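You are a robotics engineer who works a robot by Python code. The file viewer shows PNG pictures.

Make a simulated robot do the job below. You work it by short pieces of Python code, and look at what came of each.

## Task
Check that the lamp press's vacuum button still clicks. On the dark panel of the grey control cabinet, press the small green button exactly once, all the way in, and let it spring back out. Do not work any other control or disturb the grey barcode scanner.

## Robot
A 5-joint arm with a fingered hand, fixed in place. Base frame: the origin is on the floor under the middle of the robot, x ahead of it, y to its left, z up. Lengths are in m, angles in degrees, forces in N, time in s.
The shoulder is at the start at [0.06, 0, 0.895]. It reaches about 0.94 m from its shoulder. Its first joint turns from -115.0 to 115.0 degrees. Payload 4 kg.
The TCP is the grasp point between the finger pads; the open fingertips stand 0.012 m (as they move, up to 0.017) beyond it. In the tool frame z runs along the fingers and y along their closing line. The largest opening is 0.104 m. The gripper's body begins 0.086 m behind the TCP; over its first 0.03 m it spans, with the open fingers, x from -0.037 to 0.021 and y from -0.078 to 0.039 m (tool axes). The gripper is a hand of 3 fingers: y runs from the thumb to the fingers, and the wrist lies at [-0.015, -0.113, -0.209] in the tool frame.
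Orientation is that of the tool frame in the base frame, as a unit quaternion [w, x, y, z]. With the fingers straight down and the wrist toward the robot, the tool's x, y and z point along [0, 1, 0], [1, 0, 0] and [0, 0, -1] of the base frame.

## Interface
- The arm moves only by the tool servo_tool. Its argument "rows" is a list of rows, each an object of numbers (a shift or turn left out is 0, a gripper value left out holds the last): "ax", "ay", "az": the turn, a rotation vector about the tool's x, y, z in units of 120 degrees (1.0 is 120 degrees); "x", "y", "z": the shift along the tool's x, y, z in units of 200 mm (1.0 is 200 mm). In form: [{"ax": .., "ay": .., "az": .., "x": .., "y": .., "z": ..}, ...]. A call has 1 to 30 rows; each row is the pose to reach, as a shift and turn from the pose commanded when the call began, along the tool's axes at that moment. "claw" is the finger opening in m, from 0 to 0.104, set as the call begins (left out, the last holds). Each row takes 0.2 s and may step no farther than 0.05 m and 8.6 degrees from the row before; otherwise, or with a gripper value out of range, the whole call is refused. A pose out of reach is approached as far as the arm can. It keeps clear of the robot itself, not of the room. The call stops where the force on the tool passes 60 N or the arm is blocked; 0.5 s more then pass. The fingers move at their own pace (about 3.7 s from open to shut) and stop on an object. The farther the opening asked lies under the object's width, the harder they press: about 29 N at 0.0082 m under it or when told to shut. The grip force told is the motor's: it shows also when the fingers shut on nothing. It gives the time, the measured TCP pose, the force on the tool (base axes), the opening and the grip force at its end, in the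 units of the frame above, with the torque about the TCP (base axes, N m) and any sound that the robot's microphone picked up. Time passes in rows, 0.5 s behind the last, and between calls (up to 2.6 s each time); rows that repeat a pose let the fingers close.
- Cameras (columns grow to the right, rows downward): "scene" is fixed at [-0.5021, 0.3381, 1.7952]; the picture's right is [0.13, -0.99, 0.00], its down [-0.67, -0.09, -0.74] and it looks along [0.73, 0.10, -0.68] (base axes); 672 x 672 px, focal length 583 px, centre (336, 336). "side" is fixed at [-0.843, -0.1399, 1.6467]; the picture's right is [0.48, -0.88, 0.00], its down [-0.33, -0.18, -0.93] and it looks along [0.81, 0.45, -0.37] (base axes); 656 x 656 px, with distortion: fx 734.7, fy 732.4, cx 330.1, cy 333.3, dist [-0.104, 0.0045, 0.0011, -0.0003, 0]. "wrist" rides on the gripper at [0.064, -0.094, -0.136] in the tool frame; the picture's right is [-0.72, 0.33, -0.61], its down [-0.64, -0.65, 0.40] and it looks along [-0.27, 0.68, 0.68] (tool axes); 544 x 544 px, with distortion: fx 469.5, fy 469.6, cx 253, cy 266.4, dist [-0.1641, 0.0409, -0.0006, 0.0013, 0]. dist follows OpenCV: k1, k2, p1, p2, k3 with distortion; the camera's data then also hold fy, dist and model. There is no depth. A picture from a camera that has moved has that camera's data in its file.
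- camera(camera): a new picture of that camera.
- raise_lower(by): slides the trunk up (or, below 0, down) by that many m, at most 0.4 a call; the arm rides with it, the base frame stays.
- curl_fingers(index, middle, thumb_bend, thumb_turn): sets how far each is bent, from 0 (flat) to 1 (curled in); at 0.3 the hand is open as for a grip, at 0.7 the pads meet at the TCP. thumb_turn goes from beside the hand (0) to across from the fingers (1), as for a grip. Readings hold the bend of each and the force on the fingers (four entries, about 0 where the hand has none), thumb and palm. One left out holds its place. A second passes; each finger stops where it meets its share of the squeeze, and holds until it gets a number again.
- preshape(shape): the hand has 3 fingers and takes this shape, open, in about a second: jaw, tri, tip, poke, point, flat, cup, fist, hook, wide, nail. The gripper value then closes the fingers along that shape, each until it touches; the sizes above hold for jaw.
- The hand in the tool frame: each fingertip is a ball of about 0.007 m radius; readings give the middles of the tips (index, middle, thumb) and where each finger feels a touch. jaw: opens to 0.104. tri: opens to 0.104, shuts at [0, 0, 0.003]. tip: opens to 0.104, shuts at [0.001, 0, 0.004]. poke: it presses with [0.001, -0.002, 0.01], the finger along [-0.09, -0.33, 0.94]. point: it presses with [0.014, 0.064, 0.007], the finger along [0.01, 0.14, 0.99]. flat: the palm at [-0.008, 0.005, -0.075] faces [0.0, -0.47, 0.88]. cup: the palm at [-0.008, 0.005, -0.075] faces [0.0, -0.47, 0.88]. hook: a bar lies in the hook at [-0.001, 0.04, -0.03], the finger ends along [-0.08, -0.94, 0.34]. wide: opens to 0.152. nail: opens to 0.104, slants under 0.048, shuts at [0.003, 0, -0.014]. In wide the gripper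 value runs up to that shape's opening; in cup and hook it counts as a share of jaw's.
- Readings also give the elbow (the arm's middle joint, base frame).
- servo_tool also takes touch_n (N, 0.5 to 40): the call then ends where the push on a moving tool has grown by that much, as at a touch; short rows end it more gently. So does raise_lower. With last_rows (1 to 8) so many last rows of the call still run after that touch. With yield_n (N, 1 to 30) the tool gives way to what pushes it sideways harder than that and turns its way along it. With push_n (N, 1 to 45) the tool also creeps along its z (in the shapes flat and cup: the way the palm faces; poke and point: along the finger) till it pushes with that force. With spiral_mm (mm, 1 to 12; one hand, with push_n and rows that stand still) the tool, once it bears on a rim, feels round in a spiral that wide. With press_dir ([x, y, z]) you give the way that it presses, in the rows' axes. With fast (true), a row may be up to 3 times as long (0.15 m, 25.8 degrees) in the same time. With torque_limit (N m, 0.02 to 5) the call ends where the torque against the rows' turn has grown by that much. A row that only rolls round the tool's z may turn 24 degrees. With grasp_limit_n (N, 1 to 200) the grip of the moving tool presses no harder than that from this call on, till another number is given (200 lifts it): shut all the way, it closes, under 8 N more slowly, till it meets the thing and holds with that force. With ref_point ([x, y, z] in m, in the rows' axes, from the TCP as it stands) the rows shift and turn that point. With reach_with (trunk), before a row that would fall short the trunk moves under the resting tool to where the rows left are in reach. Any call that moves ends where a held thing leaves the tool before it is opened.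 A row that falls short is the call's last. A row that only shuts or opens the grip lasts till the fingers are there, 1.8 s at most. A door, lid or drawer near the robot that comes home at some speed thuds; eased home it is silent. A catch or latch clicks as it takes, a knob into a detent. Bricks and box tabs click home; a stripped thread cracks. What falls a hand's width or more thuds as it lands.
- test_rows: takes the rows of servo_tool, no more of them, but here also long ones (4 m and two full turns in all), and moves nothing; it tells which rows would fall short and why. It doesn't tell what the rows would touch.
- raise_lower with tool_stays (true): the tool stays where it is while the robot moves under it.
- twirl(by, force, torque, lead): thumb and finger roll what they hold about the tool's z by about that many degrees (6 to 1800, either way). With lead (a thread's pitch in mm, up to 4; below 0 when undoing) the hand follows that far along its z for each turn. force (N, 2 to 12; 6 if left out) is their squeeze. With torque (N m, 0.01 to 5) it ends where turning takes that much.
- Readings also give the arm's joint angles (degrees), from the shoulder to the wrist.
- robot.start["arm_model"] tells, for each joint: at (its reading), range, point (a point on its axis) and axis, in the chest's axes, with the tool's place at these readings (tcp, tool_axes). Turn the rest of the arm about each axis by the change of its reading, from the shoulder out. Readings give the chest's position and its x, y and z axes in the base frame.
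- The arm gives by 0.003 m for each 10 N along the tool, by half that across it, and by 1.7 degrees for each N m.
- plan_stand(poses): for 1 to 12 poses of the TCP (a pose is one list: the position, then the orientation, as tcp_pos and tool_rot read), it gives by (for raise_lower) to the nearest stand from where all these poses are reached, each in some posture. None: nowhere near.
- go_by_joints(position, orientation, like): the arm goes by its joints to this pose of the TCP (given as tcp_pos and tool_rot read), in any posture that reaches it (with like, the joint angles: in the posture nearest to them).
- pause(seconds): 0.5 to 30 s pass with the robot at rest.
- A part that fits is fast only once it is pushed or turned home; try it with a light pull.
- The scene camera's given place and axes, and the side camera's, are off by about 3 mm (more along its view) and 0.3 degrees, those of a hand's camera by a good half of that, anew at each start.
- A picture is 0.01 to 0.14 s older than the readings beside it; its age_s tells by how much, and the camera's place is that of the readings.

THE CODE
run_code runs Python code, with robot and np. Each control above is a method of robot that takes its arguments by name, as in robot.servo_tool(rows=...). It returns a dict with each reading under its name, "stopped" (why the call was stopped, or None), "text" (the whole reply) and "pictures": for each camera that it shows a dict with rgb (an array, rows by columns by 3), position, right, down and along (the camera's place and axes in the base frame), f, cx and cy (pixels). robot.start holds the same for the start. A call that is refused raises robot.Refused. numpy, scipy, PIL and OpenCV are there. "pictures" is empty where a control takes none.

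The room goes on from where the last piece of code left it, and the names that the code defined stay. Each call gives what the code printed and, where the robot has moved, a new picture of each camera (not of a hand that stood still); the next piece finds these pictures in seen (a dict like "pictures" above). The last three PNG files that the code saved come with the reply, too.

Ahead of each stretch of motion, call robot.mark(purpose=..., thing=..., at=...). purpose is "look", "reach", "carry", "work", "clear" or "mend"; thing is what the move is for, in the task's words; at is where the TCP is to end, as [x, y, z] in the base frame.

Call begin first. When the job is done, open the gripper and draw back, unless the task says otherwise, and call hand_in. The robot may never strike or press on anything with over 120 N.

Request:
begin()

```text
The code runs in /workdir/runs/start0.
clock: 0.0
tcp_pos: [0.3673, 0.2476, 1.3418]
tool_rot: [0.096, 0.45, 0.858, 0.228]
force: [-0.3, -0.9, 0.7]
torque: [-0.02, -0.01, -0.01]
opening: 0.1036
gripper_force: 0.0
shape: jaw
bend: [0.3, 0.3, 0.3, 0.97]
finger forces: [0.0, 0.0, 0.0, 0.1, 0.0, 0.0]
fingertips: [[0.0065, 0.0577, 0.0039], [-0.0112, 0.0592, 0.0041], [-0.0001, -0.0595, 0.0019]]
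joint angles: [-36.4, -17.8, 0.0, 71.0, 0.0, 61.2, 2.6]
elbow: [0.006, -0.0412, 1.2307]
trunk travel left (down, up): [-0.408, 0.582]
chest position: [0.0004, 0.0005, 0.8949]
chest axes: [[1.0, 0.0, 0.0], [0.0, 1.0, -0.0001], [0.0, 0.0001, 1.0]]
at 0 s; pictures: scene, wrist, side
```

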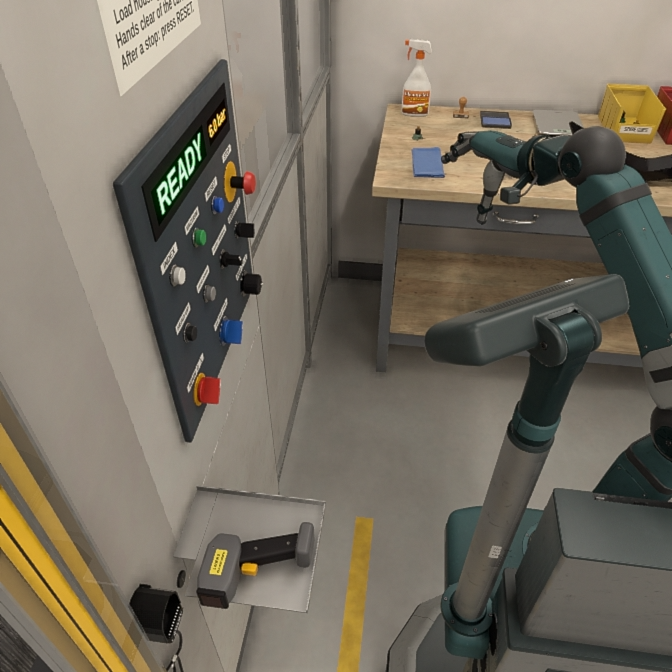

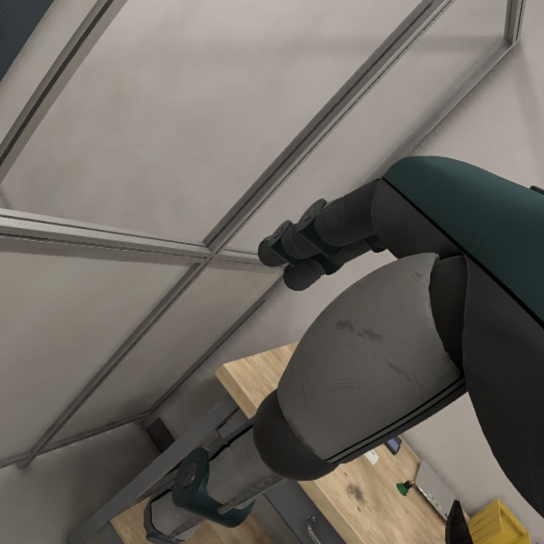

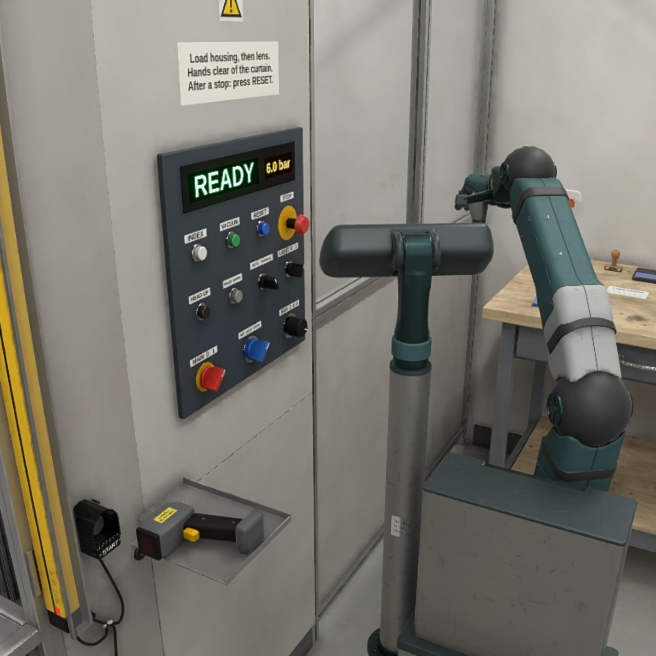

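```python
import cv2, json
from PIL import Image
s=robot.start
print({k:v for k,v in s.items() if k not in('pictures','text')})
P=s['pictures']
for k,v in P.items():
    print(k,{a:b for a,b in v.items() if a!='rgb'})
def crop(img,x0,y0,x1,y1,sc,name):
    im=Image.fromarray(img[y0:y1,x0:x1]).resize(((x1-x0)*sc,(y1-y0)*sc),Image.BICUBIC); im.save(name)
crop(P['scene']['rgb'],140,140,290,320,6,'a.png')
crop(P['side']['rgb'],170,180,330,340,6,'b.png')
```

```text
{'stopped': None, 'clock': 0.0, 'tcp_pos': [0.3673, 0.2476, 1.3418], 'tool_rot': [0.096, 0.45, 0.858, 0.228], 'force': [-0.3, -0.9, 0.7], 'torque': [-0.02, -0.01, -0.01], 'opening': 0.1036, 'gripper_force': 0.0, 'shape': 'jaw', 'bend': [0.3, 0.3, 0.3, 0.97], 'finger forces': [0.0, 0.0, 0.0, 0.1, 0.0, 0.0], 'fingertips': [[0.0065, 0.0577, 0.0039], [-0.0112, 0.0592, 0.0041], [-0.0001, -0.0595, 0.0019]], 'joint angles': [-36.4, -17.8, 0.0, 71.0, 0.0, 61.2, 2.6], 'elbow': [0.006, -0.0412, 1.2307], 'trunk travel left (down, up)': [-0.408, 0.582], 'chest position': [0.0004, 0.0005, 0.8949], 'chest axes': [[1.0, 0.0, 0.0], [0.0, 1.0, -0.0001], [0.0, 0.0001, 1.0]], 'arm_model': {'at': [-36.37, -17.76, 0.0, 71.0, 0.0, 61.18, 2.62], 'range': [[-112.0, 112.0], [-18.0, 155.0], [0.0, 0.0], [2.0, 147.0], [0.0, 0.0], [-115.0, 115.0], [-172.0, 172.0]], 'point': [[0.06, -0.0001, -0.0999], [0.06, -0.0001, 0.0001], [0.035, -0.0185, 0.097], [0.0053, -0.0404, 0.3347], [0.0605, 0.0002, 0.4325], [0.2161, 0.1148, 0.5769], [0.2674, 0.1526, 0.5479]], 'axis': [[0.0, 0.0001, -1.0], [-0.593, 0.8052, 0.0001], [0.0, 0.0, 0.0], [-0.593, 0.8052, 0.0001], [0.0, 0.0, 0.0], [-0.593, 0.8052, 0.0001], [0.7332, 0.54, -0.4132]], 'slides': [False, False, False, False, False, False, False], 'tcp': [0.3672, 0.2469, 0.4481], 'tool_axes': [[-0.5772, 0.8156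, 0.0417], [0.7284, 0.491, 0.4778], [0.3692, 0.3062, -0.8775]]}}
scene {'position': array([-0.5021,  0.3381,  1.7952]), 'right': array([ 0.1349, -0.9909,  0.    ]), 'down': array([-0.6706, -0.0913, -0.7362]), 'along': array([ 0.7294,  0.0993, -0.6768]), 'f': 582.6, 'cx': 336.0, 'cy': 336.0, 'age_s': 0.044}
wrist {'position': array([0.2119, 0.2115, 1.4212]), 'right': array([ 0.4261, -0.6132,  0.6651]), 'down': array([ 0.0448, -0.72  , -0.6926]), 'along': array([ 0.9036,  0.3249, -0.2793]), 'f': 469.5, 'cx': 253.0, 'cy': 266.4, 'fy': 469.6, 'dist': array([-0.1641,  0.0409, -0.0006,  0.0013,  0.    ]), 'model': 'radial', 'age_s': 0.033}
side {'position': array([-0.843 , -0.1399,  1.6467]), 'right': array([ 0.4816, -0.8764,  0.    ]), 'down': array([-0.3263, -0.1793, -0.9281]), 'along': array([ 0.8134,  0.447 , -0.3723]), 'f': 734.7, 'cx': 330.1, 'cy': 333.3, 'fy': 732.4, 'dist': array([-0.104 ,  0.0045,  0.0011, -0.0003,  0.    ]), 'model': 'radial', 'age_s': 0.027}
at 0 s; pictures: a.png, b.png
```

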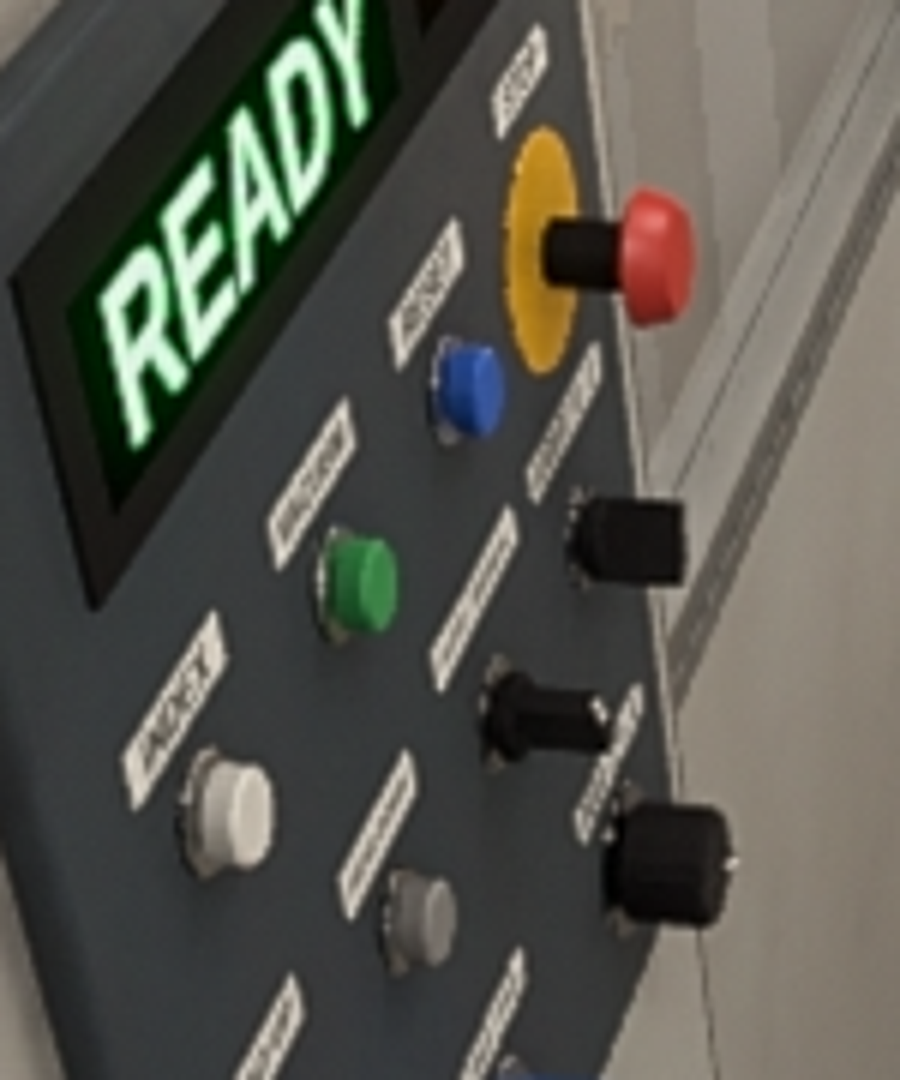

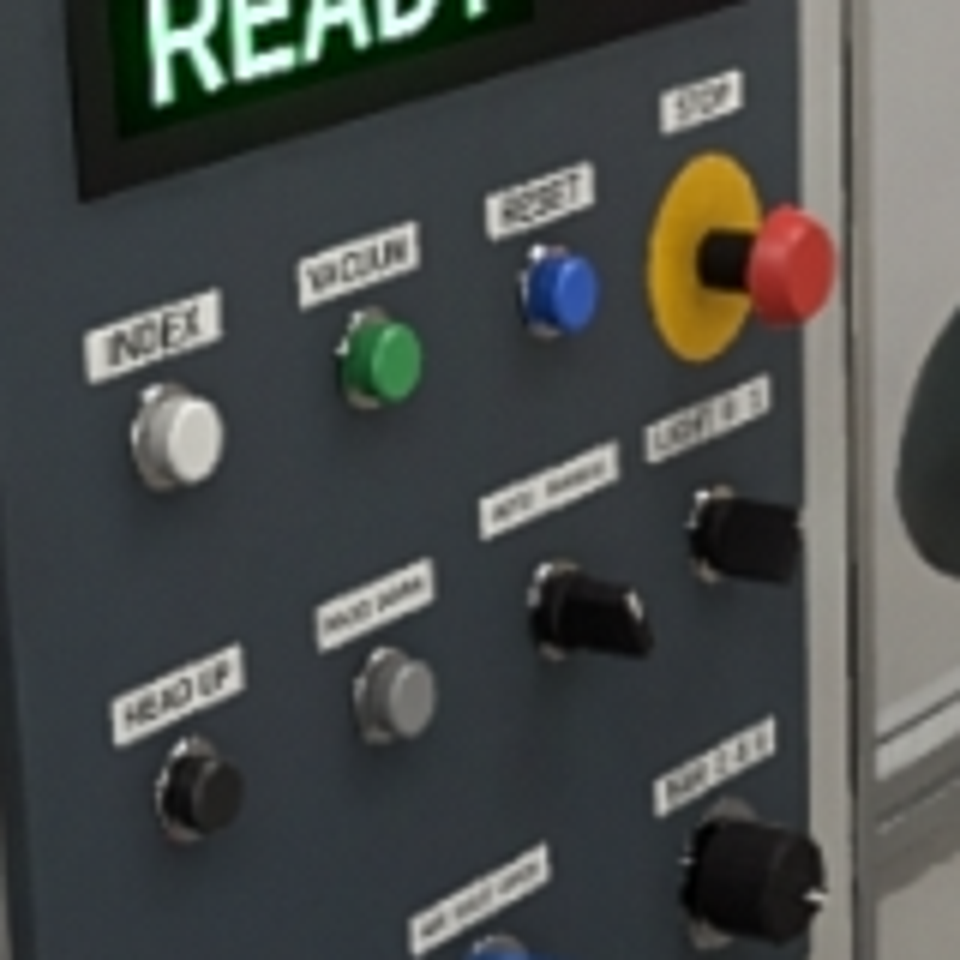

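```python
def ray(c,u,v):
    K=np.array([[c['f'],0,c['cx']],[0,c.get('fy',c['f']),c['cy']],[0,0,1]])
    d=np.array(c.get('dist',np.zeros(5)),float)
    p=cv2.undistortPoints(np.array([[[u,v]]],float),K,d)[0,0]
    r=p[0]*np.array(c['right'])+p[1]*np.array(c['down'])+np.array(c['along'])
    return np.array(c['position']),r/np.linalg.norm(r)
def proj(c,X):
    X=np.atleast_2d(X)-c['position']
    Q=np.stack([X@c['right'],X@c['down'],X@c['along']],1)
    K=np.array([[c['f'],0,c['cx']],[0,c.get('fy',c['f']),c['cy']],[0,0,1]])
    d=np.array(c.get('dist',np.zeros(5)),float)
    return cv2.projectPoints(Q,np.zeros(3),np.zeros(3),K,d)[0][:,0]
def tri(rs):
    A=np.zeros((3,3));b=np.zeros(3)
    for o,r in rs:
        M=np.eye(3)-np.outer(r,r);A+=M;b+=M@o
    X=np.linalg.solve(A,b)
    return X,[np.linalg.norm(np.cross(X-o,r)) for o,r in rs]
def ca(u,v): return (140+u/6-.5,140+v/6-.5)
def cb(u,v): return (170+u/6-.5,180+v/6-.5)
pts={'green':(ca(379,585),cb(396,362)),'white':(ca(254,815),cb(196,436)),'blue':(ca(487,390),cb(577,293)),'grey':(ca(440,921),cb(414,696)),
'stop':(ca(677,258),cb(809,267)),'yellow':(ca(542,250),cb(705,257)),
'vacTL':(ca(267,520),cb(298,260)),'vacTR':(ca(346,397),cb(416,221)),'vacBL':(ca(277,571),cb(303,309)),'vacBR':(ca(356,444),cb(419,267)),
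'idxTL':(ca(122,759),cb(85,332)),'idxTR':(ca(216,610),cb(219,289)),'idxBL':(ca(134,811),cb(90,385)),
'resTL':(ca(390,322),cb(486,196)),'resTR':(ca(456,216),cb(592,161)),
'stopTL':(ca(491,96),cb(660,93)),'stopTR':(ca(540,23),cb(741,69)),
'panelTR':((226,60),(302,127)),'panelBL':((190,441),(183,418)),'panelTL':((121,183),(163,155))}
X={}
for k,(a,b) in pts.items():
    X[k],e=tri([ray(P['scene'],*a),ray(P['side'],*b)])
    print(k,X[k].round(4),np.round(e,4))
L=np.array([X[k] for k in X if k[-2:] in('TL','TR','BL','BR') or k=='yellow'])
u,sv,vt=np.linalg.svd(L-L.mean(0));print(L.mean(0),vt[2],sv)
crop(P['scene']['rgb'],180,220,220,260,20,'a.png')
crop(P['side']['rgb'],215,220,255,260,20,'b.png')
```

```text
green [0.2163 0.6397 1.3079] [0.0005 0.0005]
white [0.117  0.6385 1.3091] [0.0005 0.0005]
blue [0.3148 0.6395 1.3078] [0.0011 0.0011]
grey [0.2167 0.6396 1.1998] [0.0009 0.0009]
stop [0.412  0.6108 1.2989] [0.0016 0.0016]
yellow [0.4126 0.6522 1.2979] [0.0012 0.0012]
vacTL [0.1864 0.6522 1.3444] [0.0007 0.0007]
vacTR [0.245  0.6511 1.3445] [0.0009 0.0009]
vacBL [0.1886 0.6531 1.3288] [0.0008 0.0008]
vacBR [0.2466 0.6517 1.3297] [0.0006 0.0006]
idxTL [0.0874 0.6518 1.3448] [0.0005 0.0005]
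idxTR [0.1477 0.6515 1.3441] [0.0005 0.0005]
idxBL [0.0898 0.6533 1.3287] [0.0005 0.0005]
resTL [0.283  0.6513 1.3448] [0.001 0.001]
resTR [0.3429 0.6511 1.3445] [0.0013 0.0013]
stopTL [0.3847 0.6512 1.3595] [0.0015 0.0015]
stopTR [0.4347 0.6507 1.3588] [0.002 0.002]
panelTR [0.4747 0.6516 1.4838] [0.0026 0.0026]
panelBL [0.0557 0.6589 1.0103] [0.0006 0.0006]
panelTL [0.0539 0.6549 1.4818] [0.0009 0.0009]
[0.2422375  0.65244299 1.3364278 ] [0.00661269 0.99992795 0.0100187 ] [0.56044137 0.35050478 0.00494632]
at 0 s; pictures: a.png, b.png
```

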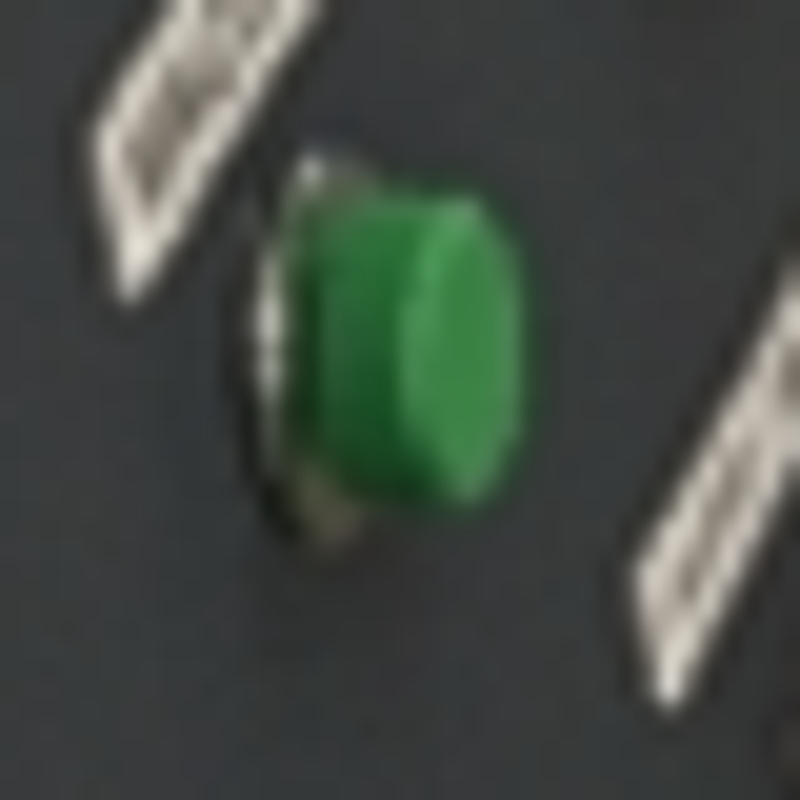

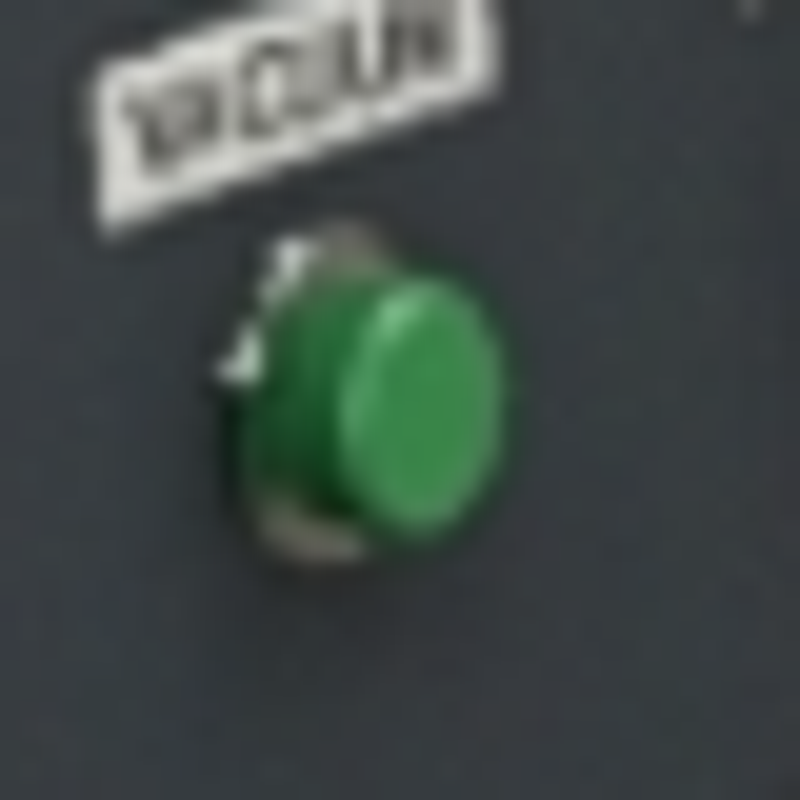

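```python
from scipy.spatial.transform import Rotation as Ro
from scipy.optimize import least_squares
am=s['arm_model']; chest=np.array(s['chest position'])
q0=np.array(am['at']); act=[0,1,3,5,6]
def Rq(q): return Ro.from_quat([q[1],q[2],q[3],q[0]]).as_matrix()
def qR(R):
    q=Ro.from_matrix(R).as_quat(); return [q[3],q[0],q[1],q[2]]
def fk(q,pts=False):
    R=np.eye(3);t=np.zeros(3);out=[]
    for i in act:
        a=np.array(am['axis'][i]);a/=np.linalg.norm(a);p=np.array(am['point'][i])
        out.append(R@p+t+chest)
        Ri=Ro.from_rotvec(a*np.radians(q[i]-q0[i])).as_matrix()
        t=R@(p-Ri@p)+t;R=R@Ri
    Rt=Ro.from_matrix(np.array(am['tool_axes']).T).as_matrix()
    if pts: return np.array(out)
    return R@np.array(am['tcp'])+t+chest,R@Rt
print(fk(q0),Rq(s['tool_rot']))
tipT=np.array([0.001,-0.002,0.01]);fT=np.array([-0.09,-0.33,0.94]);fT/=np.linalg.norm(fT)
def ik(tip,d,qi,tipT=tipT,fT=fT):
    def full(x):
        q=np.zeros(7);q[act]=x;return q
    def f(x):
        p,R=fk(full(x));return np.r_[(p+R@tipT-tip)*10,R@fT-d]
    lo=[am['range'][i][0] for i in act];hi=[am['range'][i][1] for i in act]
    r=least_squares(f,np.clip(np.array(qi,float)[act],np.array(lo)+.01,np.array(hi)-.01),bounds=(lo,hi),xtol=1e-12,ftol=1e-12,gtol=1e-12)
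    return full(r.x),r.cost
B=X['green'].copy()
for off in (0.1,0.06,0,-0.01):
    q,c=ik(B-[0,off,0],np.array([0,1,0]),[-76,20,0,90,0,-70,0])
    print(off,q.round(1),c);print(fk(q,True).round(3))
    p,R=fk(q);print(p,R.round(2), 'cam',p+R@[0.064,-0.094,-0.136])
    print(robot.plan_stand(poses=[list(p)+qR(R)])['text'])
for n,(a,b) in {'headL':((428,342),(321,250)),'headR':((627,293),(493,246)),'neck':((533,428),(411,350))}.items():
    print(n,tri([ray(P['scene'],*a),ray(P['side'],*b)]))
```

```text
(array([0.3676, 0.2474, 1.343 ]), array([[-0.57716072,  0.72840768,  0.3691988 ],
       [ 0.81556377,  0.49103446,  0.30617136],
       [ 0.04172823,  0.47781525, -0.87746872]])) [[-0.57651041  0.72852308  0.36998632]
 [ 0.81608699  0.49096277  0.30488946]
 [ 0.0404695   0.47771297 -0.87758335]]
0.1 [-70.3   2.7   0.  110.2   0.  -77.   30.1] 7.407097627280945e-29
[[0.06  0.    0.795]
 [0.06  0.    0.895]
 [0.078 0.051 1.232]
 [0.194 0.372 1.129]
 [0.208 0.411 1.185]]
[0.21769162 0.52974519 1.30592762] [[-0.95  0.31  0.02]
 [-0.09 -0.33  0.94]
 [ 0.29  0.89  0.34]] cam [0.12565002 0.42719595 1.19439288]
by: 0.0
0.06 [-71.6   9.    0.  102.6   0.  -76.   28.4] 1.411801312180475e-28
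[[0.06  0.    0.795]
 [0.06  0.    0.895]
 [0.089 0.086 1.224]
 [0.197 0.412 1.128]
 [0.21  0.451 1.185]]
[0.2177266  0.56974519 1.30595354] [[-0.96  0.29  0.01]
 [-0.09 -0.33  0.94]
 [ 0.28  0.9   0.34]] cam [0.12774177 0.46719595 1.1927529 ]
by: 0.0
0 [-73.4  18.6   0.   89.8   0.  -73.2  26.3] 2.264343201891683e-29
[[0.06  0.    0.795]
 [0.06  0.    0.895]
 [0.101 0.138 1.205]
 [0.201 0.472 1.128]
 [0.213 0.511 1.185]]
[0.21776939 0.62974519 1.30598662] [[-0.96  0.27  0.  ]
 [-0.09 -0.33  0.94]
 [ 0.25  0.9   0.34]] cam [0.1303813  0.52719595 1.19076954]
by: 0.0
-0.01 [-73.6  20.3   0.   87.5   0.  -72.6  25.9] 3.309850959354904e-29
[[0.06  0.    0.795]
 [0.06  0.    0.895]
 [0.103 0.147 1.2  ]
 [0.202 0.482 1.128]
 [0.213 0.521 1.185]]
[0.21777561 0.63974519 1.30599156] [[-0.96  0.27  0.  ]
 [-0.09 -0.33  0.94]
 [ 0.25  0.91  0.34]] cam [0.13077301 0.53719595 1.19048312]
by: 0.0
headL (array([-0.06759812,  0.30226847,  1.39924639]), [np.float64(0.003478507092401362), np.float64(0.0034785070924012594)])
headR (array([0.01205666, 0.1022638 , 1.41561401]), [np.float64(0.0013340453205275622), np.float64(0.0013340453205275985)])
neck (array([-0.07044538,  0.17499619,  1.28905121]), [np.float64(0.004400473618081911), np.float64(0.004400473618082075)])
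at 0 s; pictures: scene, wrist, side
```

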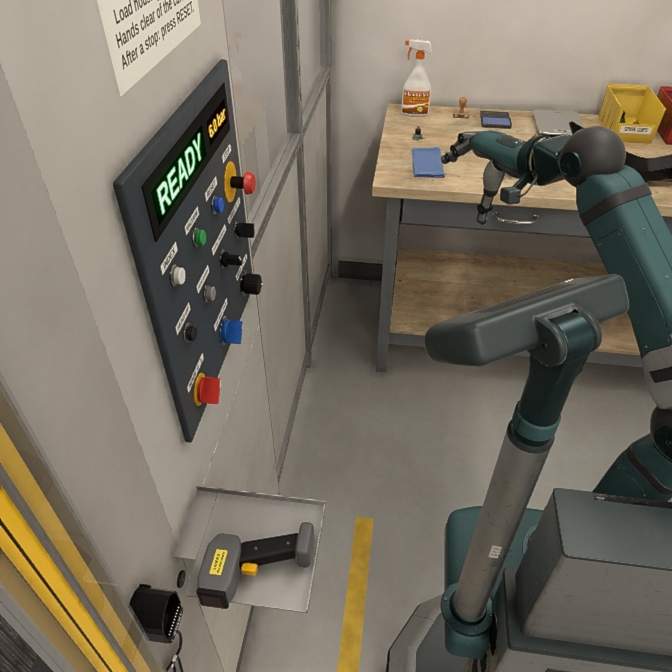

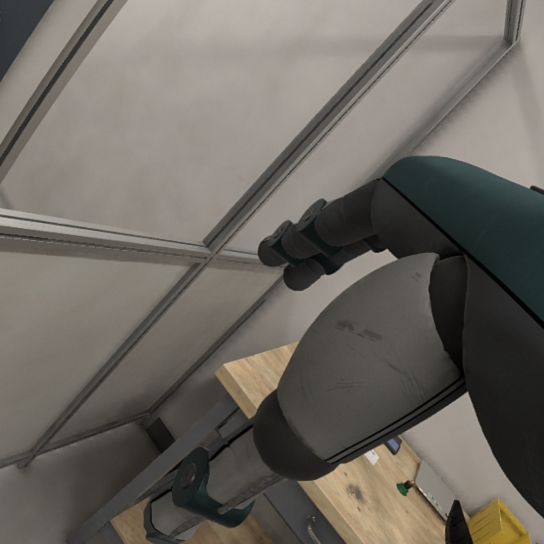

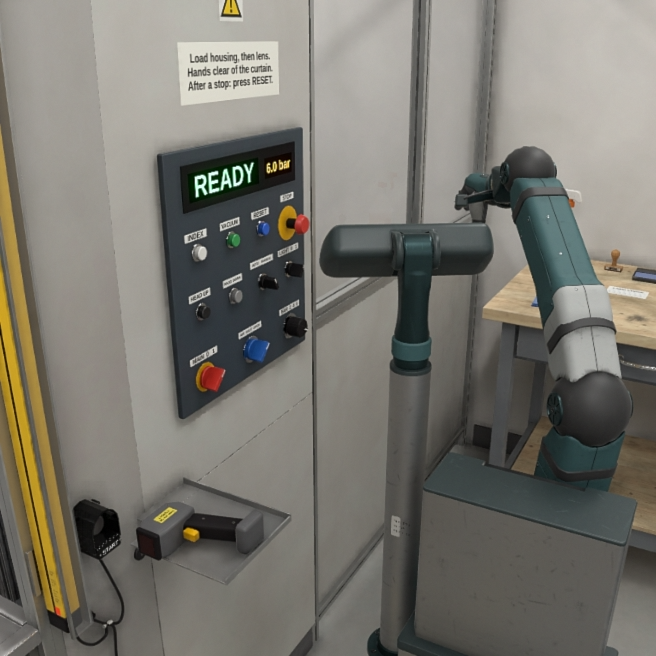

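```python
def ik2(pos,pitch,roll,qi):
    def full(x): return np.array([x[0],x[1],0,x[2],0,pitch-x[1]-x[2],roll])
    r=least_squares(lambda x:(fk(full(x))[0]-pos)*100,[qi[0],qi[1],qi[3]],xtol=1e-12,ftol=1e-12)
    return full(r.x)
def row(p0,R0,p,R):
    d=R0.T@(p-p0)/0.2; a=np.degrees(Ro.from_matrix(R0.T@R).as_rotvec())/120
    return dict(x=float(d[0]),y=float(d[1]),z=float(d[2]),ax=float(a[0]),ay=float(a[1]),az=float(a[2]))
q1,c=ik(B-[0,0.055,0],np.array([0,1,0]),[-76,20,0,90,0,-70,0])
p1,R1=fk(q1);p0,R0=fk(q0)
pit=lambda q:q[1]+q[3]+q[5]
N=18;qq=q0;rows=[];prev=(p0,R0)
for i in range(1,N+1):
    t=i/N;w=0.7*(3*t*t-2*t**3)+0.3*t
    qq=ik2(p0+(p1-p0)*w,pit(q0)+(pit(q1)-pit(q0))*w,q0[6]+(q1[6]-q0[6])*w,qq)
    p,R=fk(qq);rows.append(row(p0,R0,p,R))
    J=fk(qq,True)
    seg=J[2]+np.linspace(0,1,30)[:,None]*(J[3]-J[2])
    print(qq.round(1),p.round(3),round(np.linalg.norm(p-prev[0]),3),round(np.degrees(Ro.from_matrix(prev[1].T@R).magnitude()),1),np.linalg.norm(seg-[0.012,0.102,1.415],axis=1).min().round(3));prev=(p,R)
print(robot.test_rows(rows=rows)['text'])
```

```text
[-37.5 -19.    0.   73.5   0.   58.1   3.2] [0.364 0.255 1.342] 0.008 2.1 0.133
[-39.1 -20.7   0.   77.1   0.   53.5   4.1] [0.359 0.266 1.341] 0.012 3.1 0.132
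[-41.3 -22.6   0.   81.5   0.   47.5   5.2] [0.352 0.281 1.339] 0.016 4.1 0.133
[-43.7 -24.6   0.   86.4   0.   40.4   6.6] [0.344 0.298 1.337] 0.019 4.9 0.135
[-46.4 -26.2   0.   91.5   0.   32.1   8.1] [0.335 0.318 1.335] 0.022 5.6 0.139
[-49.2 -27.3   0.   96.7   0.   22.9   9.8] [0.325 0.34  1.333] 0.024 6.1 0.147
[-52.1 -27.7   0.  101.5   0.   12.9  11.6] [0.315 0.363 1.33 ] 0.025 6.5 0.157
[-54.9 -27.2   0.  105.8   0.    2.2  13.5] [0.304 0.387 1.327] 0.027 6.8 0.17
[-57.6 -25.5   0.  109.4   0.   -8.9  15.4] [0.293 0.411 1.324] 0.027 6.9 0.184
[-60.1 -22.8   0.  111.9   0.  -20.1  17.3] [0.281 0.436 1.322] 0.027 6.9 0.195
[-62.5 -19.    0.  113.3   0.  -31.   19.2] [0.27  0.46  1.319] 0.027 6.8 0.204
[-64.6 -14.5   0.  113.5   0.  -41.3  21. ] [0.26  0.483 1.316] 0.025 6.5 0.207
[-66.4  -9.5   0.  112.6   0.  -50.6  22.7] [0.25  0.504 1.314] 0.024 6.1 0.207
[-68.   -4.5   0.  110.8   0.  -58.5  24.2] [0.241 0.524 1.312] 0.022 5.5 0.205
[-69.4   0.2   0.  108.4   0.  -65.   25.6] [0.233 0.541 1.31 ] 0.019 4.9 0.202
[-70.5   4.3   0.  105.8   0.  -70.   26.7] [0.226 0.556 1.308] 0.016 4.1 0.202
[-71.3   7.6   0.  103.4   0.  -73.6  27.6] [0.221 0.567 1.307] 0.012 3.1 0.204
[-71.8   9.8   0.  101.6   0.  -75.9  28.2] [0.218 0.575 1.306] 0.008 2.1 0.207
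would fall short: row 1, 2, 3, 4, 5, 6, 7, 8, 9, 10, 11, 12, 13, 14, 15, 16, 17, 18 (row 1: joint 2 at its end (1 is at the shoulder); short by 0.006 m and 2.0 degrees; another posture of the arm reaches the last pose; with reach_with the robot looks for a place from which the rows are in reach)
fingertips at the last pose, as now bent (base frame): [[0.228, 0.557, 1.36], [0.245, 0.56, 1.357], [0.2, 0.596, 1.253]]
at 0 s; pictures: scene, wrist, side
```

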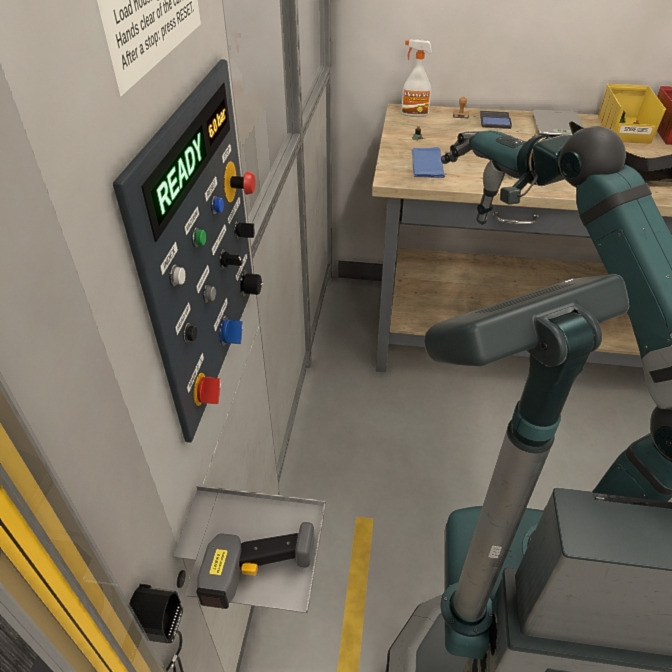

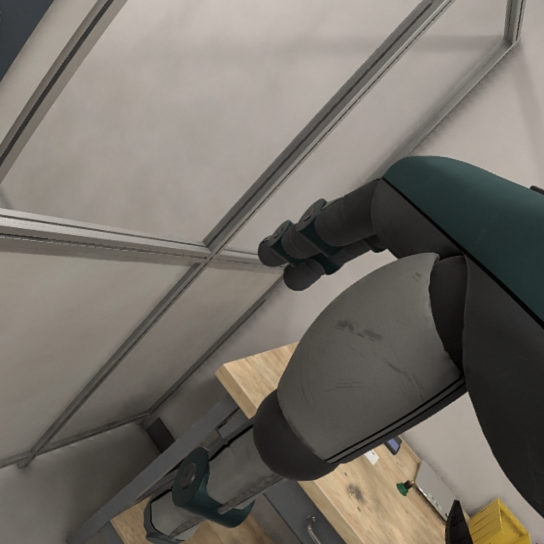

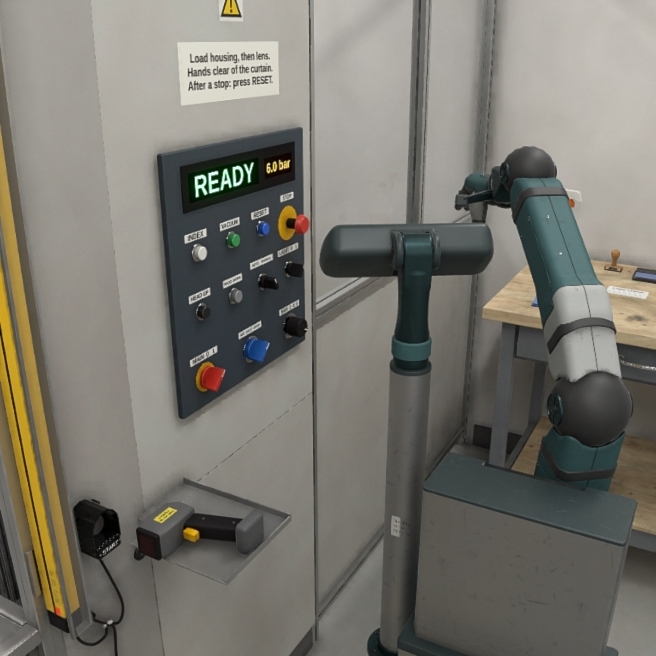

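```python
def mkpath(bulge,N=18,verbose=True):
    qq=q0;rows=[];prev=(p0,R0);Q=[]
    for i in range(1,N+1):
        t=i/N;w=0.7*(3*t*t-2*t**3)+0.3*t
        pos=p0+(p1-p0)*w+4*w*(1-w)*np.array(bulge)
        qq=ik2(pos,pit(q0)+(pit(q1)-pit(q0))*w,q0[6]+(q1[6]-q0[6])*w,qq)
        p,R=fk(qq);rows.append(row(p0,R0,p,R));Q.append(qq)
        J=fk(qq,True)
        seg=J[2]+np.linspace(0,1,30)[:,None]*(J[3]-J[2])
        if verbose: print(qq.round(1),p.round(3),round(np.linalg.norm(p-prev[0]),3),round(np.degrees(Ro.from_matrix(prev[1].T@R).magnitude()),1),np.linalg.norm(seg-[0.012,0.102,1.415],axis=1).min().round(3))
        prev=(p,R)
    return rows
rows=mkpath([0.032,0.028,0])
print(robot.test_rows(rows=rows)['text'])
```

```text
[-37.5 -18.5   0.   73.1   0.   58.    3.2] [0.367 0.257 1.342] 0.01 2.1 0.134
[-39.2 -19.4   0.   76.2   0.   53.1   4.1] [0.366 0.272 1.341] 0.015 3.1 0.135
[-41.2 -20.4   0.   79.9   0.   46.8   5.2] [0.364 0.291 1.339] 0.019 4.0 0.137
[-43.6 -21.3   0.   84.2   0.   39.3   6.6] [0.361 0.313 1.337] 0.022 4.8 0.141
[-46.1 -22.    0.   88.7   0.   30.7   8.1] [0.357 0.337 1.335] 0.024 5.5 0.147
[-48.6 -22.2   0.   93.2   0.   21.2   9.8] [0.351 0.362 1.333] 0.026 6.0 0.155
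[-51.2 -21.8   0.   97.5   0.   10.9  11.6] [0.344 0.388 1.33 ] 0.027 6.4 0.165
[-53.8 -20.7   0.  101.3   0.    0.3  13.5] [0.335 0.414 1.327] 0.027 6.7 0.176
[-56.3 -18.9   0.  104.5   0.  -10.7  15.4] [0.325 0.439 1.324] 0.027 6.8 0.187
[-58.7 -16.2   0.  106.8   0.  -21.5  17.3] [0.313 0.463 1.322] 0.027 6.9 0.196
[-61.  -13.    0.  108.3   0.  -32.   19.2] [0.3   0.485 1.319] 0.026 6.8 0.202
[-63.2  -9.2   0.  108.8   0.  -41.8  21. ] [0.286 0.505 1.316] 0.025 6.5 0.204
[-65.2  -5.2   0.  108.4   0.  -50.6  22.7] [0.272 0.523 1.314] 0.023 6.2 0.205
[-67.   -1.3   0.  107.4   0.  -58.3  24.2] [0.258 0.539 1.312] 0.021 5.7 0.203
[-68.7   2.4   0.  105.9   0.  -64.7  25.6] [0.245 0.552 1.31 ] 0.018 5.0 0.202
[-70.    5.6   0.  104.3   0.  -69.8  26.7] [0.233 0.562 1.308] 0.016 4.2 0.203
[-71.1   8.1   0.  102.7   0.  -73.5  27.6] [0.224 0.57  1.307] 0.012 3.3 0.205
[-71.8   9.8   0.  101.6   0.  -75.9  28.2] [0.218 0.575 1.306] 0.008 2.2 0.207
would fall short: row 2, 3, 4, 5, 6, 7, 8, 9, 10, 11, 12, 13, 14, 15, 16, 17, 18 (row 2: joint 2 at its end (1 is at the shoulder); short by 0.014 m and 3.0 degrees; another posture of the arm reaches the last pose; with reach_with the robot looks for a place from which the rows are in reach)
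fingertips at the last pose, as now bent (base frame): [[0.228, 0.557, 1.36], [0.245, 0.56, 1.357], [0.2, 0.596, 1.253]]
at 0 s; pictures: scene, wrist, side
```

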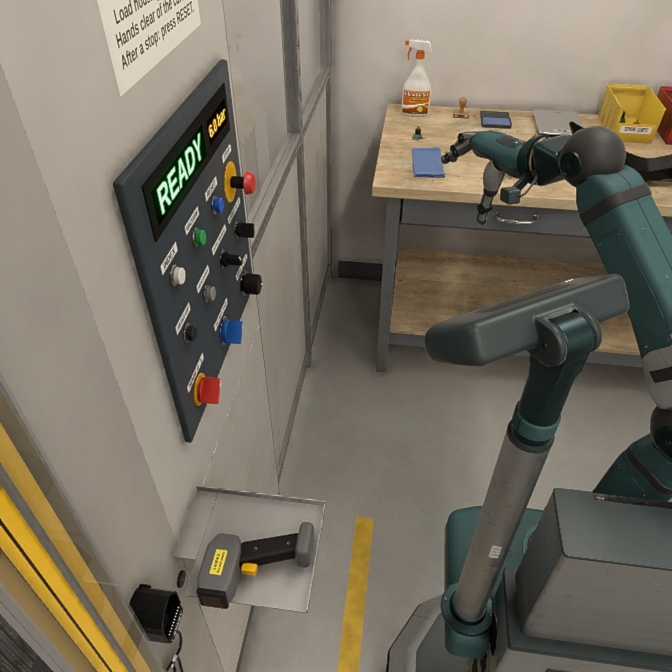

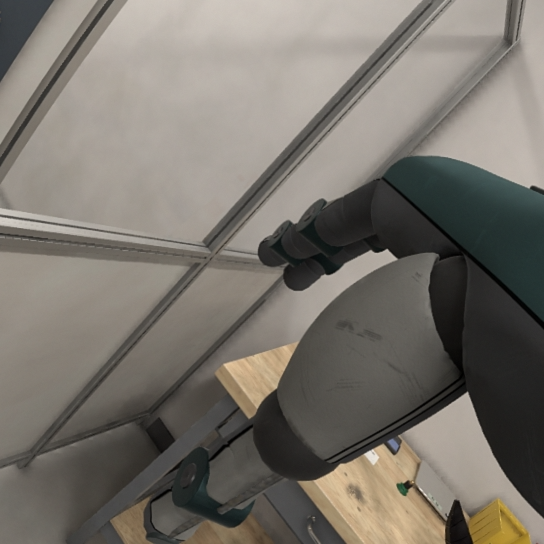

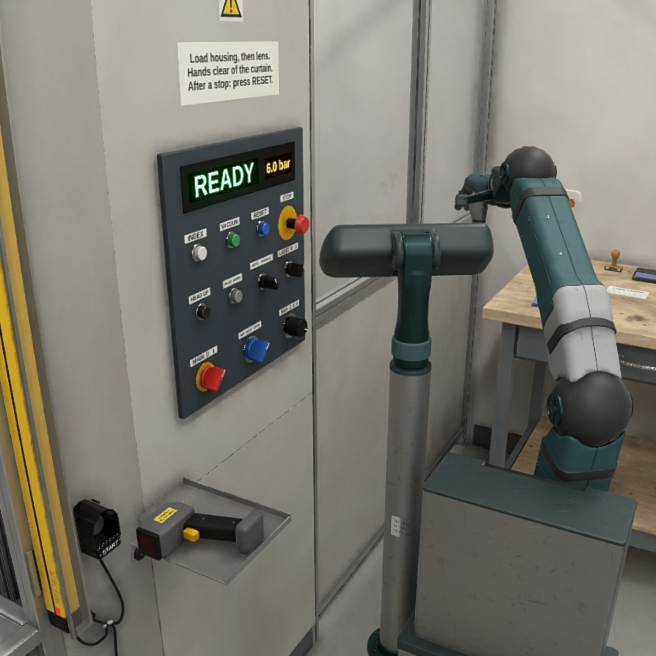

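```python
from scipy.optimize import brentq
def mkpath2(N=18):
    rows=[];prev=(p0,R0)
    for i in range(1,N+1):
        t=i/N;w=0.7*(3*t*t-2*t**3)+0.3*t
        wy=1-(1-w)**1.35
        a=q0[0]+(q1[0]-q0[0])*wy; b=q0[1]+(q1[1]-q0[1])*(0.15*w+0.85*w**3.2)
        pp=pit(q0)+(pit(q1)-pit(q0))*w; r=q0[6]+(q1[6]-q0[6])*w
        z=p0[2]+(p1[2]-p0[2])*w
        F=lambda e:np.array([a,b,0,e,0,pp-b-e,r])
        e=brentq(lambda e:fk(F(e))[0][2]-z,40,145);qq=F(e)
        p,R=fk(qq);rows.append(row(p0,R0,p,R))
        J=fk(qq,True)
        seg=J[2]+np.linspace(0,1,30)[:,None]*(J[3]-J[2])
        print(qq.round(1),p.round(3),round(np.linalg.norm(p-prev[0]),3),round(np.degrees(Ro.from_matrix(prev[1].T@R).magnitude()),1),np.linalg.norm(seg-[0.012,0.102,1.415],axis=1).min().round(3))
        prev=(p,R)
    return rows
rows=mkpath2()
print(robot.test_rows(rows=rows)['text'])
```

```text
[-37.5 -17.7   0.   72.5   0.   57.8   3.2] [0.372 0.26  1.342] 0.014 2.1 0.136
[-39.1 -17.5   0.   74.8   0.   52.6   4.1] [0.376 0.28  1.341] 0.02 3.1 0.139
[-41.2 -17.3   0.   77.7   0.   46.    5.2] [0.38  0.304 1.339] 0.025 4.1 0.144
[-43.6 -17.1   0.   81.    0.   38.2   6.6] [0.382 0.332 1.337] 0.028 4.9 0.149
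[-46.3 -16.7   0.   84.8   0.   29.4   8.1] [0.38  0.363 1.335] 0.031 5.6 0.156
[-49.1 -16.2   0.   88.6   0.   19.8   9.8] [0.373 0.394 1.333] 0.032 6.1 0.163
[-52.1 -15.5   0.   92.6   0.    9.6  11.6] [0.362 0.424 1.33 ] 0.032 6.5 0.172
[-55.  -14.5   0.   96.3   0.   -1.   13.5] [0.348 0.451 1.327] 0.031 6.8 0.18
[-57.9 -13.1   0.   99.7   0.  -11.6  15.4] [0.33  0.476 1.324] 0.03 7.0 0.188
[-60.6 -11.4   0.  102.6   0.  -22.1  17.3] [0.311 0.496 1.322] 0.028 7.0 0.194
[-63.1  -9.2   0.  104.8   0.  -32.3  19.2] [0.291 0.514 1.319] 0.026 6.9 0.199
[-65.4  -6.7   0.  106.3   0.  -41.9  21. ] [0.272 0.527 1.316] 0.024 6.6 0.202
[-67.3  -3.7   0.  106.9   0.  -50.6  22.7] [0.255 0.539 1.314] 0.021 6.1 0.203
[-68.9  -0.6   0.  106.6   0.  -58.3  24.2] [0.241 0.549 1.312] 0.017 5.5 0.202
[-70.2   2.6   0.  105.7   0.  -64.7  25.6] [0.231 0.557 1.31 ] 0.014 4.8 0.201
[-71.    5.5   0.  104.3   0.  -69.8  26.7] [0.223 0.565 1.308] 0.011 4.0 0.202
[-71.6   8.    0.  102.8   0.  -73.5  27.6] [0.219 0.571 1.307] 0.007 3.0 0.205
[-71.8   9.8   0.  101.6   0.  -75.9  28.2] [0.218 0.575 1.306] 0.004 2.0 0.207
every row is in reach
fingertips at the last pose, as now bent (base frame): [[0.228, 0.557, 1.36], [0.245, 0.56, 1.357], [0.2, 0.596, 1.253]]
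at 0 s; pictures: scene, wrist, side
```

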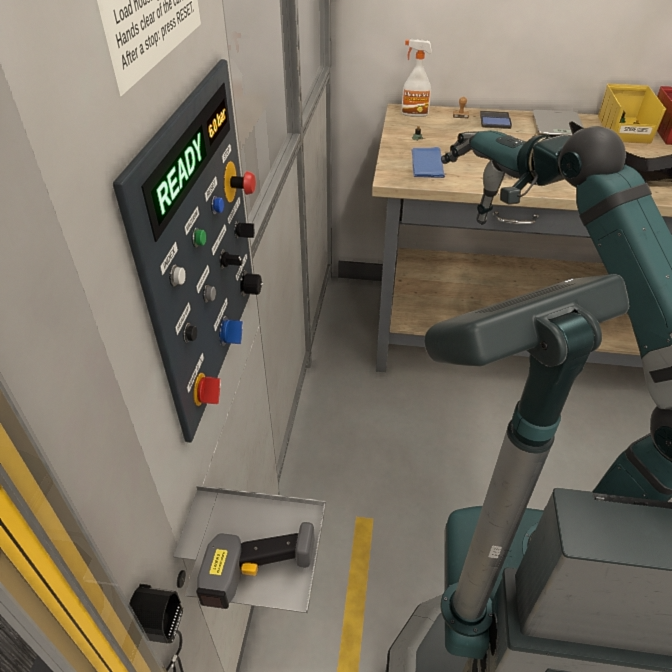

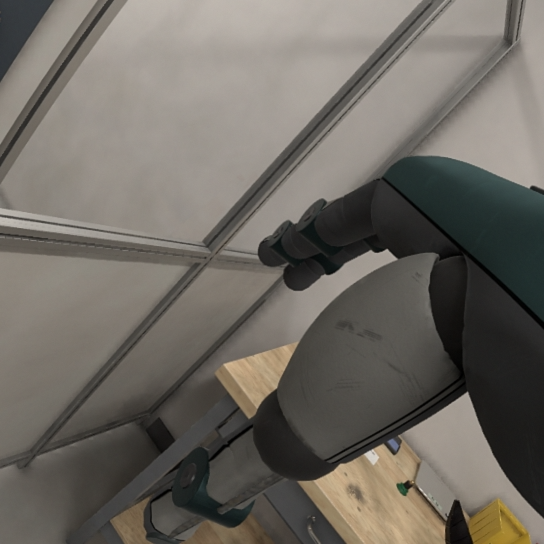

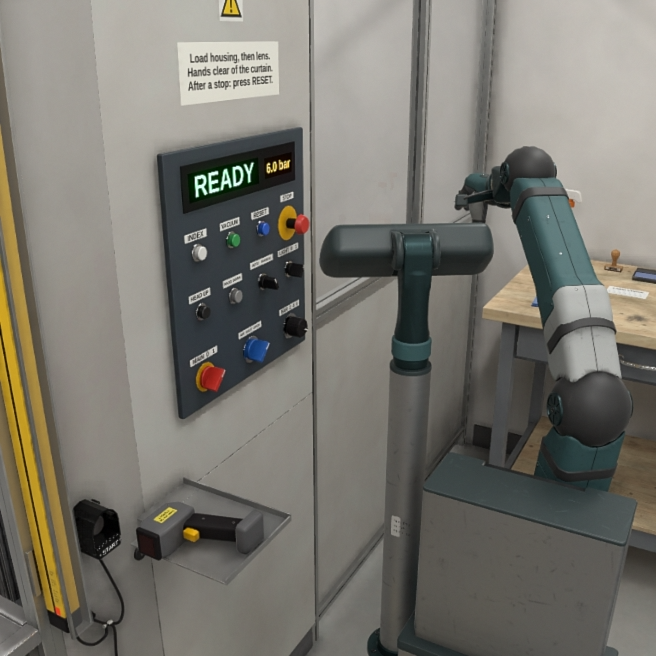

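```python
robot.mark(purpose="reach",thing="small green button",at=[float(v) for v in p1])
r=robot.preshape(shape="poke");print(r['text'])
r=robot.servo_tool(rows=rows);print(r['text'])
print(p1,qR(R1))
```

```text
clock: 1.6
tcp_pos: [0.3673, 0.2476, 1.3418]
tool_rot: [0.095, 0.45, 0.858, 0.229]
force: [0.1, 0.0, -0.2]
torque: [0.0, -0.03, 0.01]
opening: 0.0002
gripper_force: 0.0
shape: poke
bend: [0.67, 0.9, 1.0, 0.93]
finger forces: [0.0, 0.1, 0.1, 0.0, 0.0, 0.1]
fingertips: [[0.0021, 0.0069, 0.0047], [-0.0104, -0.0027, -0.0422], [0.0108, 0.0024, -0.0387]]
joint angles: [-36.4, -17.8, 0.0, 71.0, 0.0, 61.2, 2.6]
elbow: [0.006, -0.0412, 1.2307]
trunk travel left (down, up): [-0.408, 0.582]
chest position: [0.0004, 0.0005, 0.8949]
chest axes: [[1.0, 0.0, 0.0], [0.0, 1.0, -0.0001], [0.0, 0.0001, 1.0]]
clock: 5.7
tcp_pos: [0.2172, 0.5736, 1.3047]
tool_rot: [-0.114, 0.089, 0.569, 0.81]
force: [0.2, -0.6, 0.5]
torque: [0.01, 0.0, 0.03]
opening: 0.0002
gripper_force: 0.1
shape: poke
bend: [0.71, 0.93, 1.0, 1.0]
finger forces: [0.0, 0.0, 0.1, 0.1, 0.1, 0.0]
fingertips: [[0.002, 0.0003, 0.0027], [-0.0099, -0.0043, -0.0466], [0.0059, -0.0036, -0.0408]]
joint angles: [-71.8, 9.6, 0.0, 101.8, 0.0, -75.7, 28.0]
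elbow: [0.0879, 0.088, 1.2208]
joints allow a turn about the tool's z of: [0.0, 0.0]
trunk travel left (down, up): [-0.408, 0.582]
chest position: [0.0004, 0.0005, 0.8949]
chest axes: [[1.0, 0.0, 0.0001], [0.0, 1.0, -0.0001], [-0.0001, 0.0001, 1.0]]
[0.21773057 0.57474519 1.30595654] [np.float64(-0.11682161225196484), np.float64(0.08770581786889514), np.float64(0.5669234416100487), np.float64(0.8107146302958996)]
at 6 s; pictures: scene, wrist, side
```

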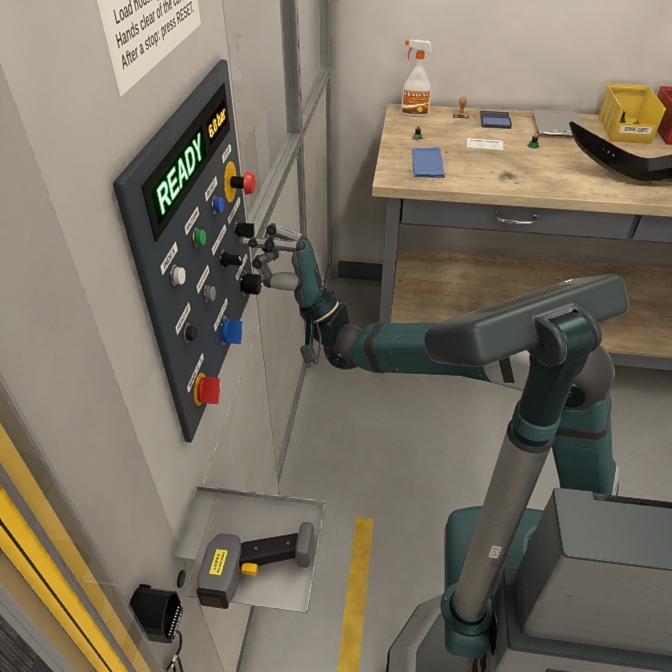

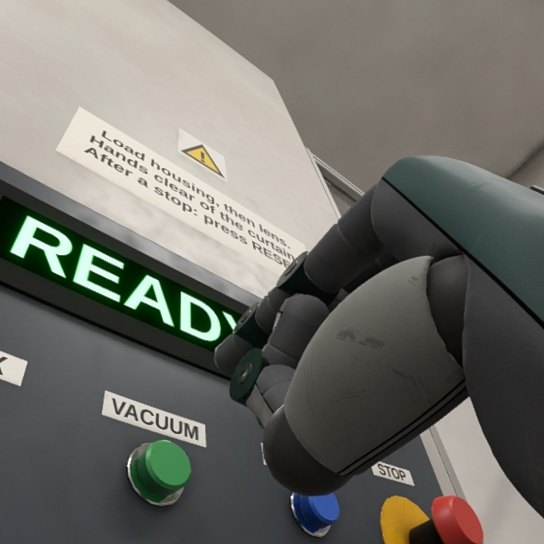

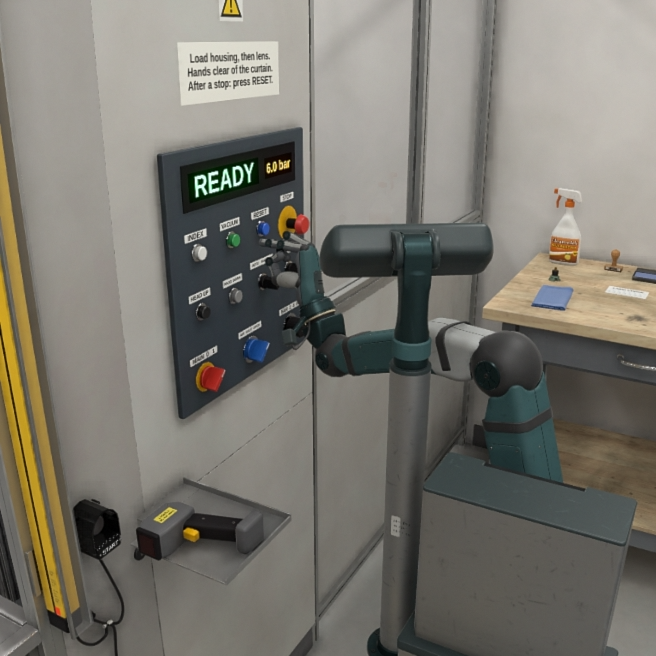

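```python
S1=dict(seen);r1=r
pc=np.array(r['tcp_pos']);Rc=Rq(r['tool_rot'])
tipc=pc+Rc@np.array(r['fingertips'][0]);print('tip centre',tipc)
for k in S1: print(k,'tip',proj(S1[k],tipc),'B',proj(S1[k],B))
crop(S1['wrist']['rgb'],90,320,290,520,5,'a.png')
crop(S1['scene']['rgb'],185,210,285,280,10,'b.png')
crop(S1['side']['rgb'],215,215,295,275,12,'c.png')
```

```text
tip centre [0.2154083  0.57587685 1.30642794]
scene tip [[243.85979676 241.06222964]] B [[202.86809006 236.78481904]]
wrist tip [[228.25078813 358.44283884]] B [[144.52596598 434.64920977]]
side tip [[264.19869691 245.1052359 ]] B [[235.26864903 239.97349812]]
at 6 s; pictures: a.png, b.png, c.png
```

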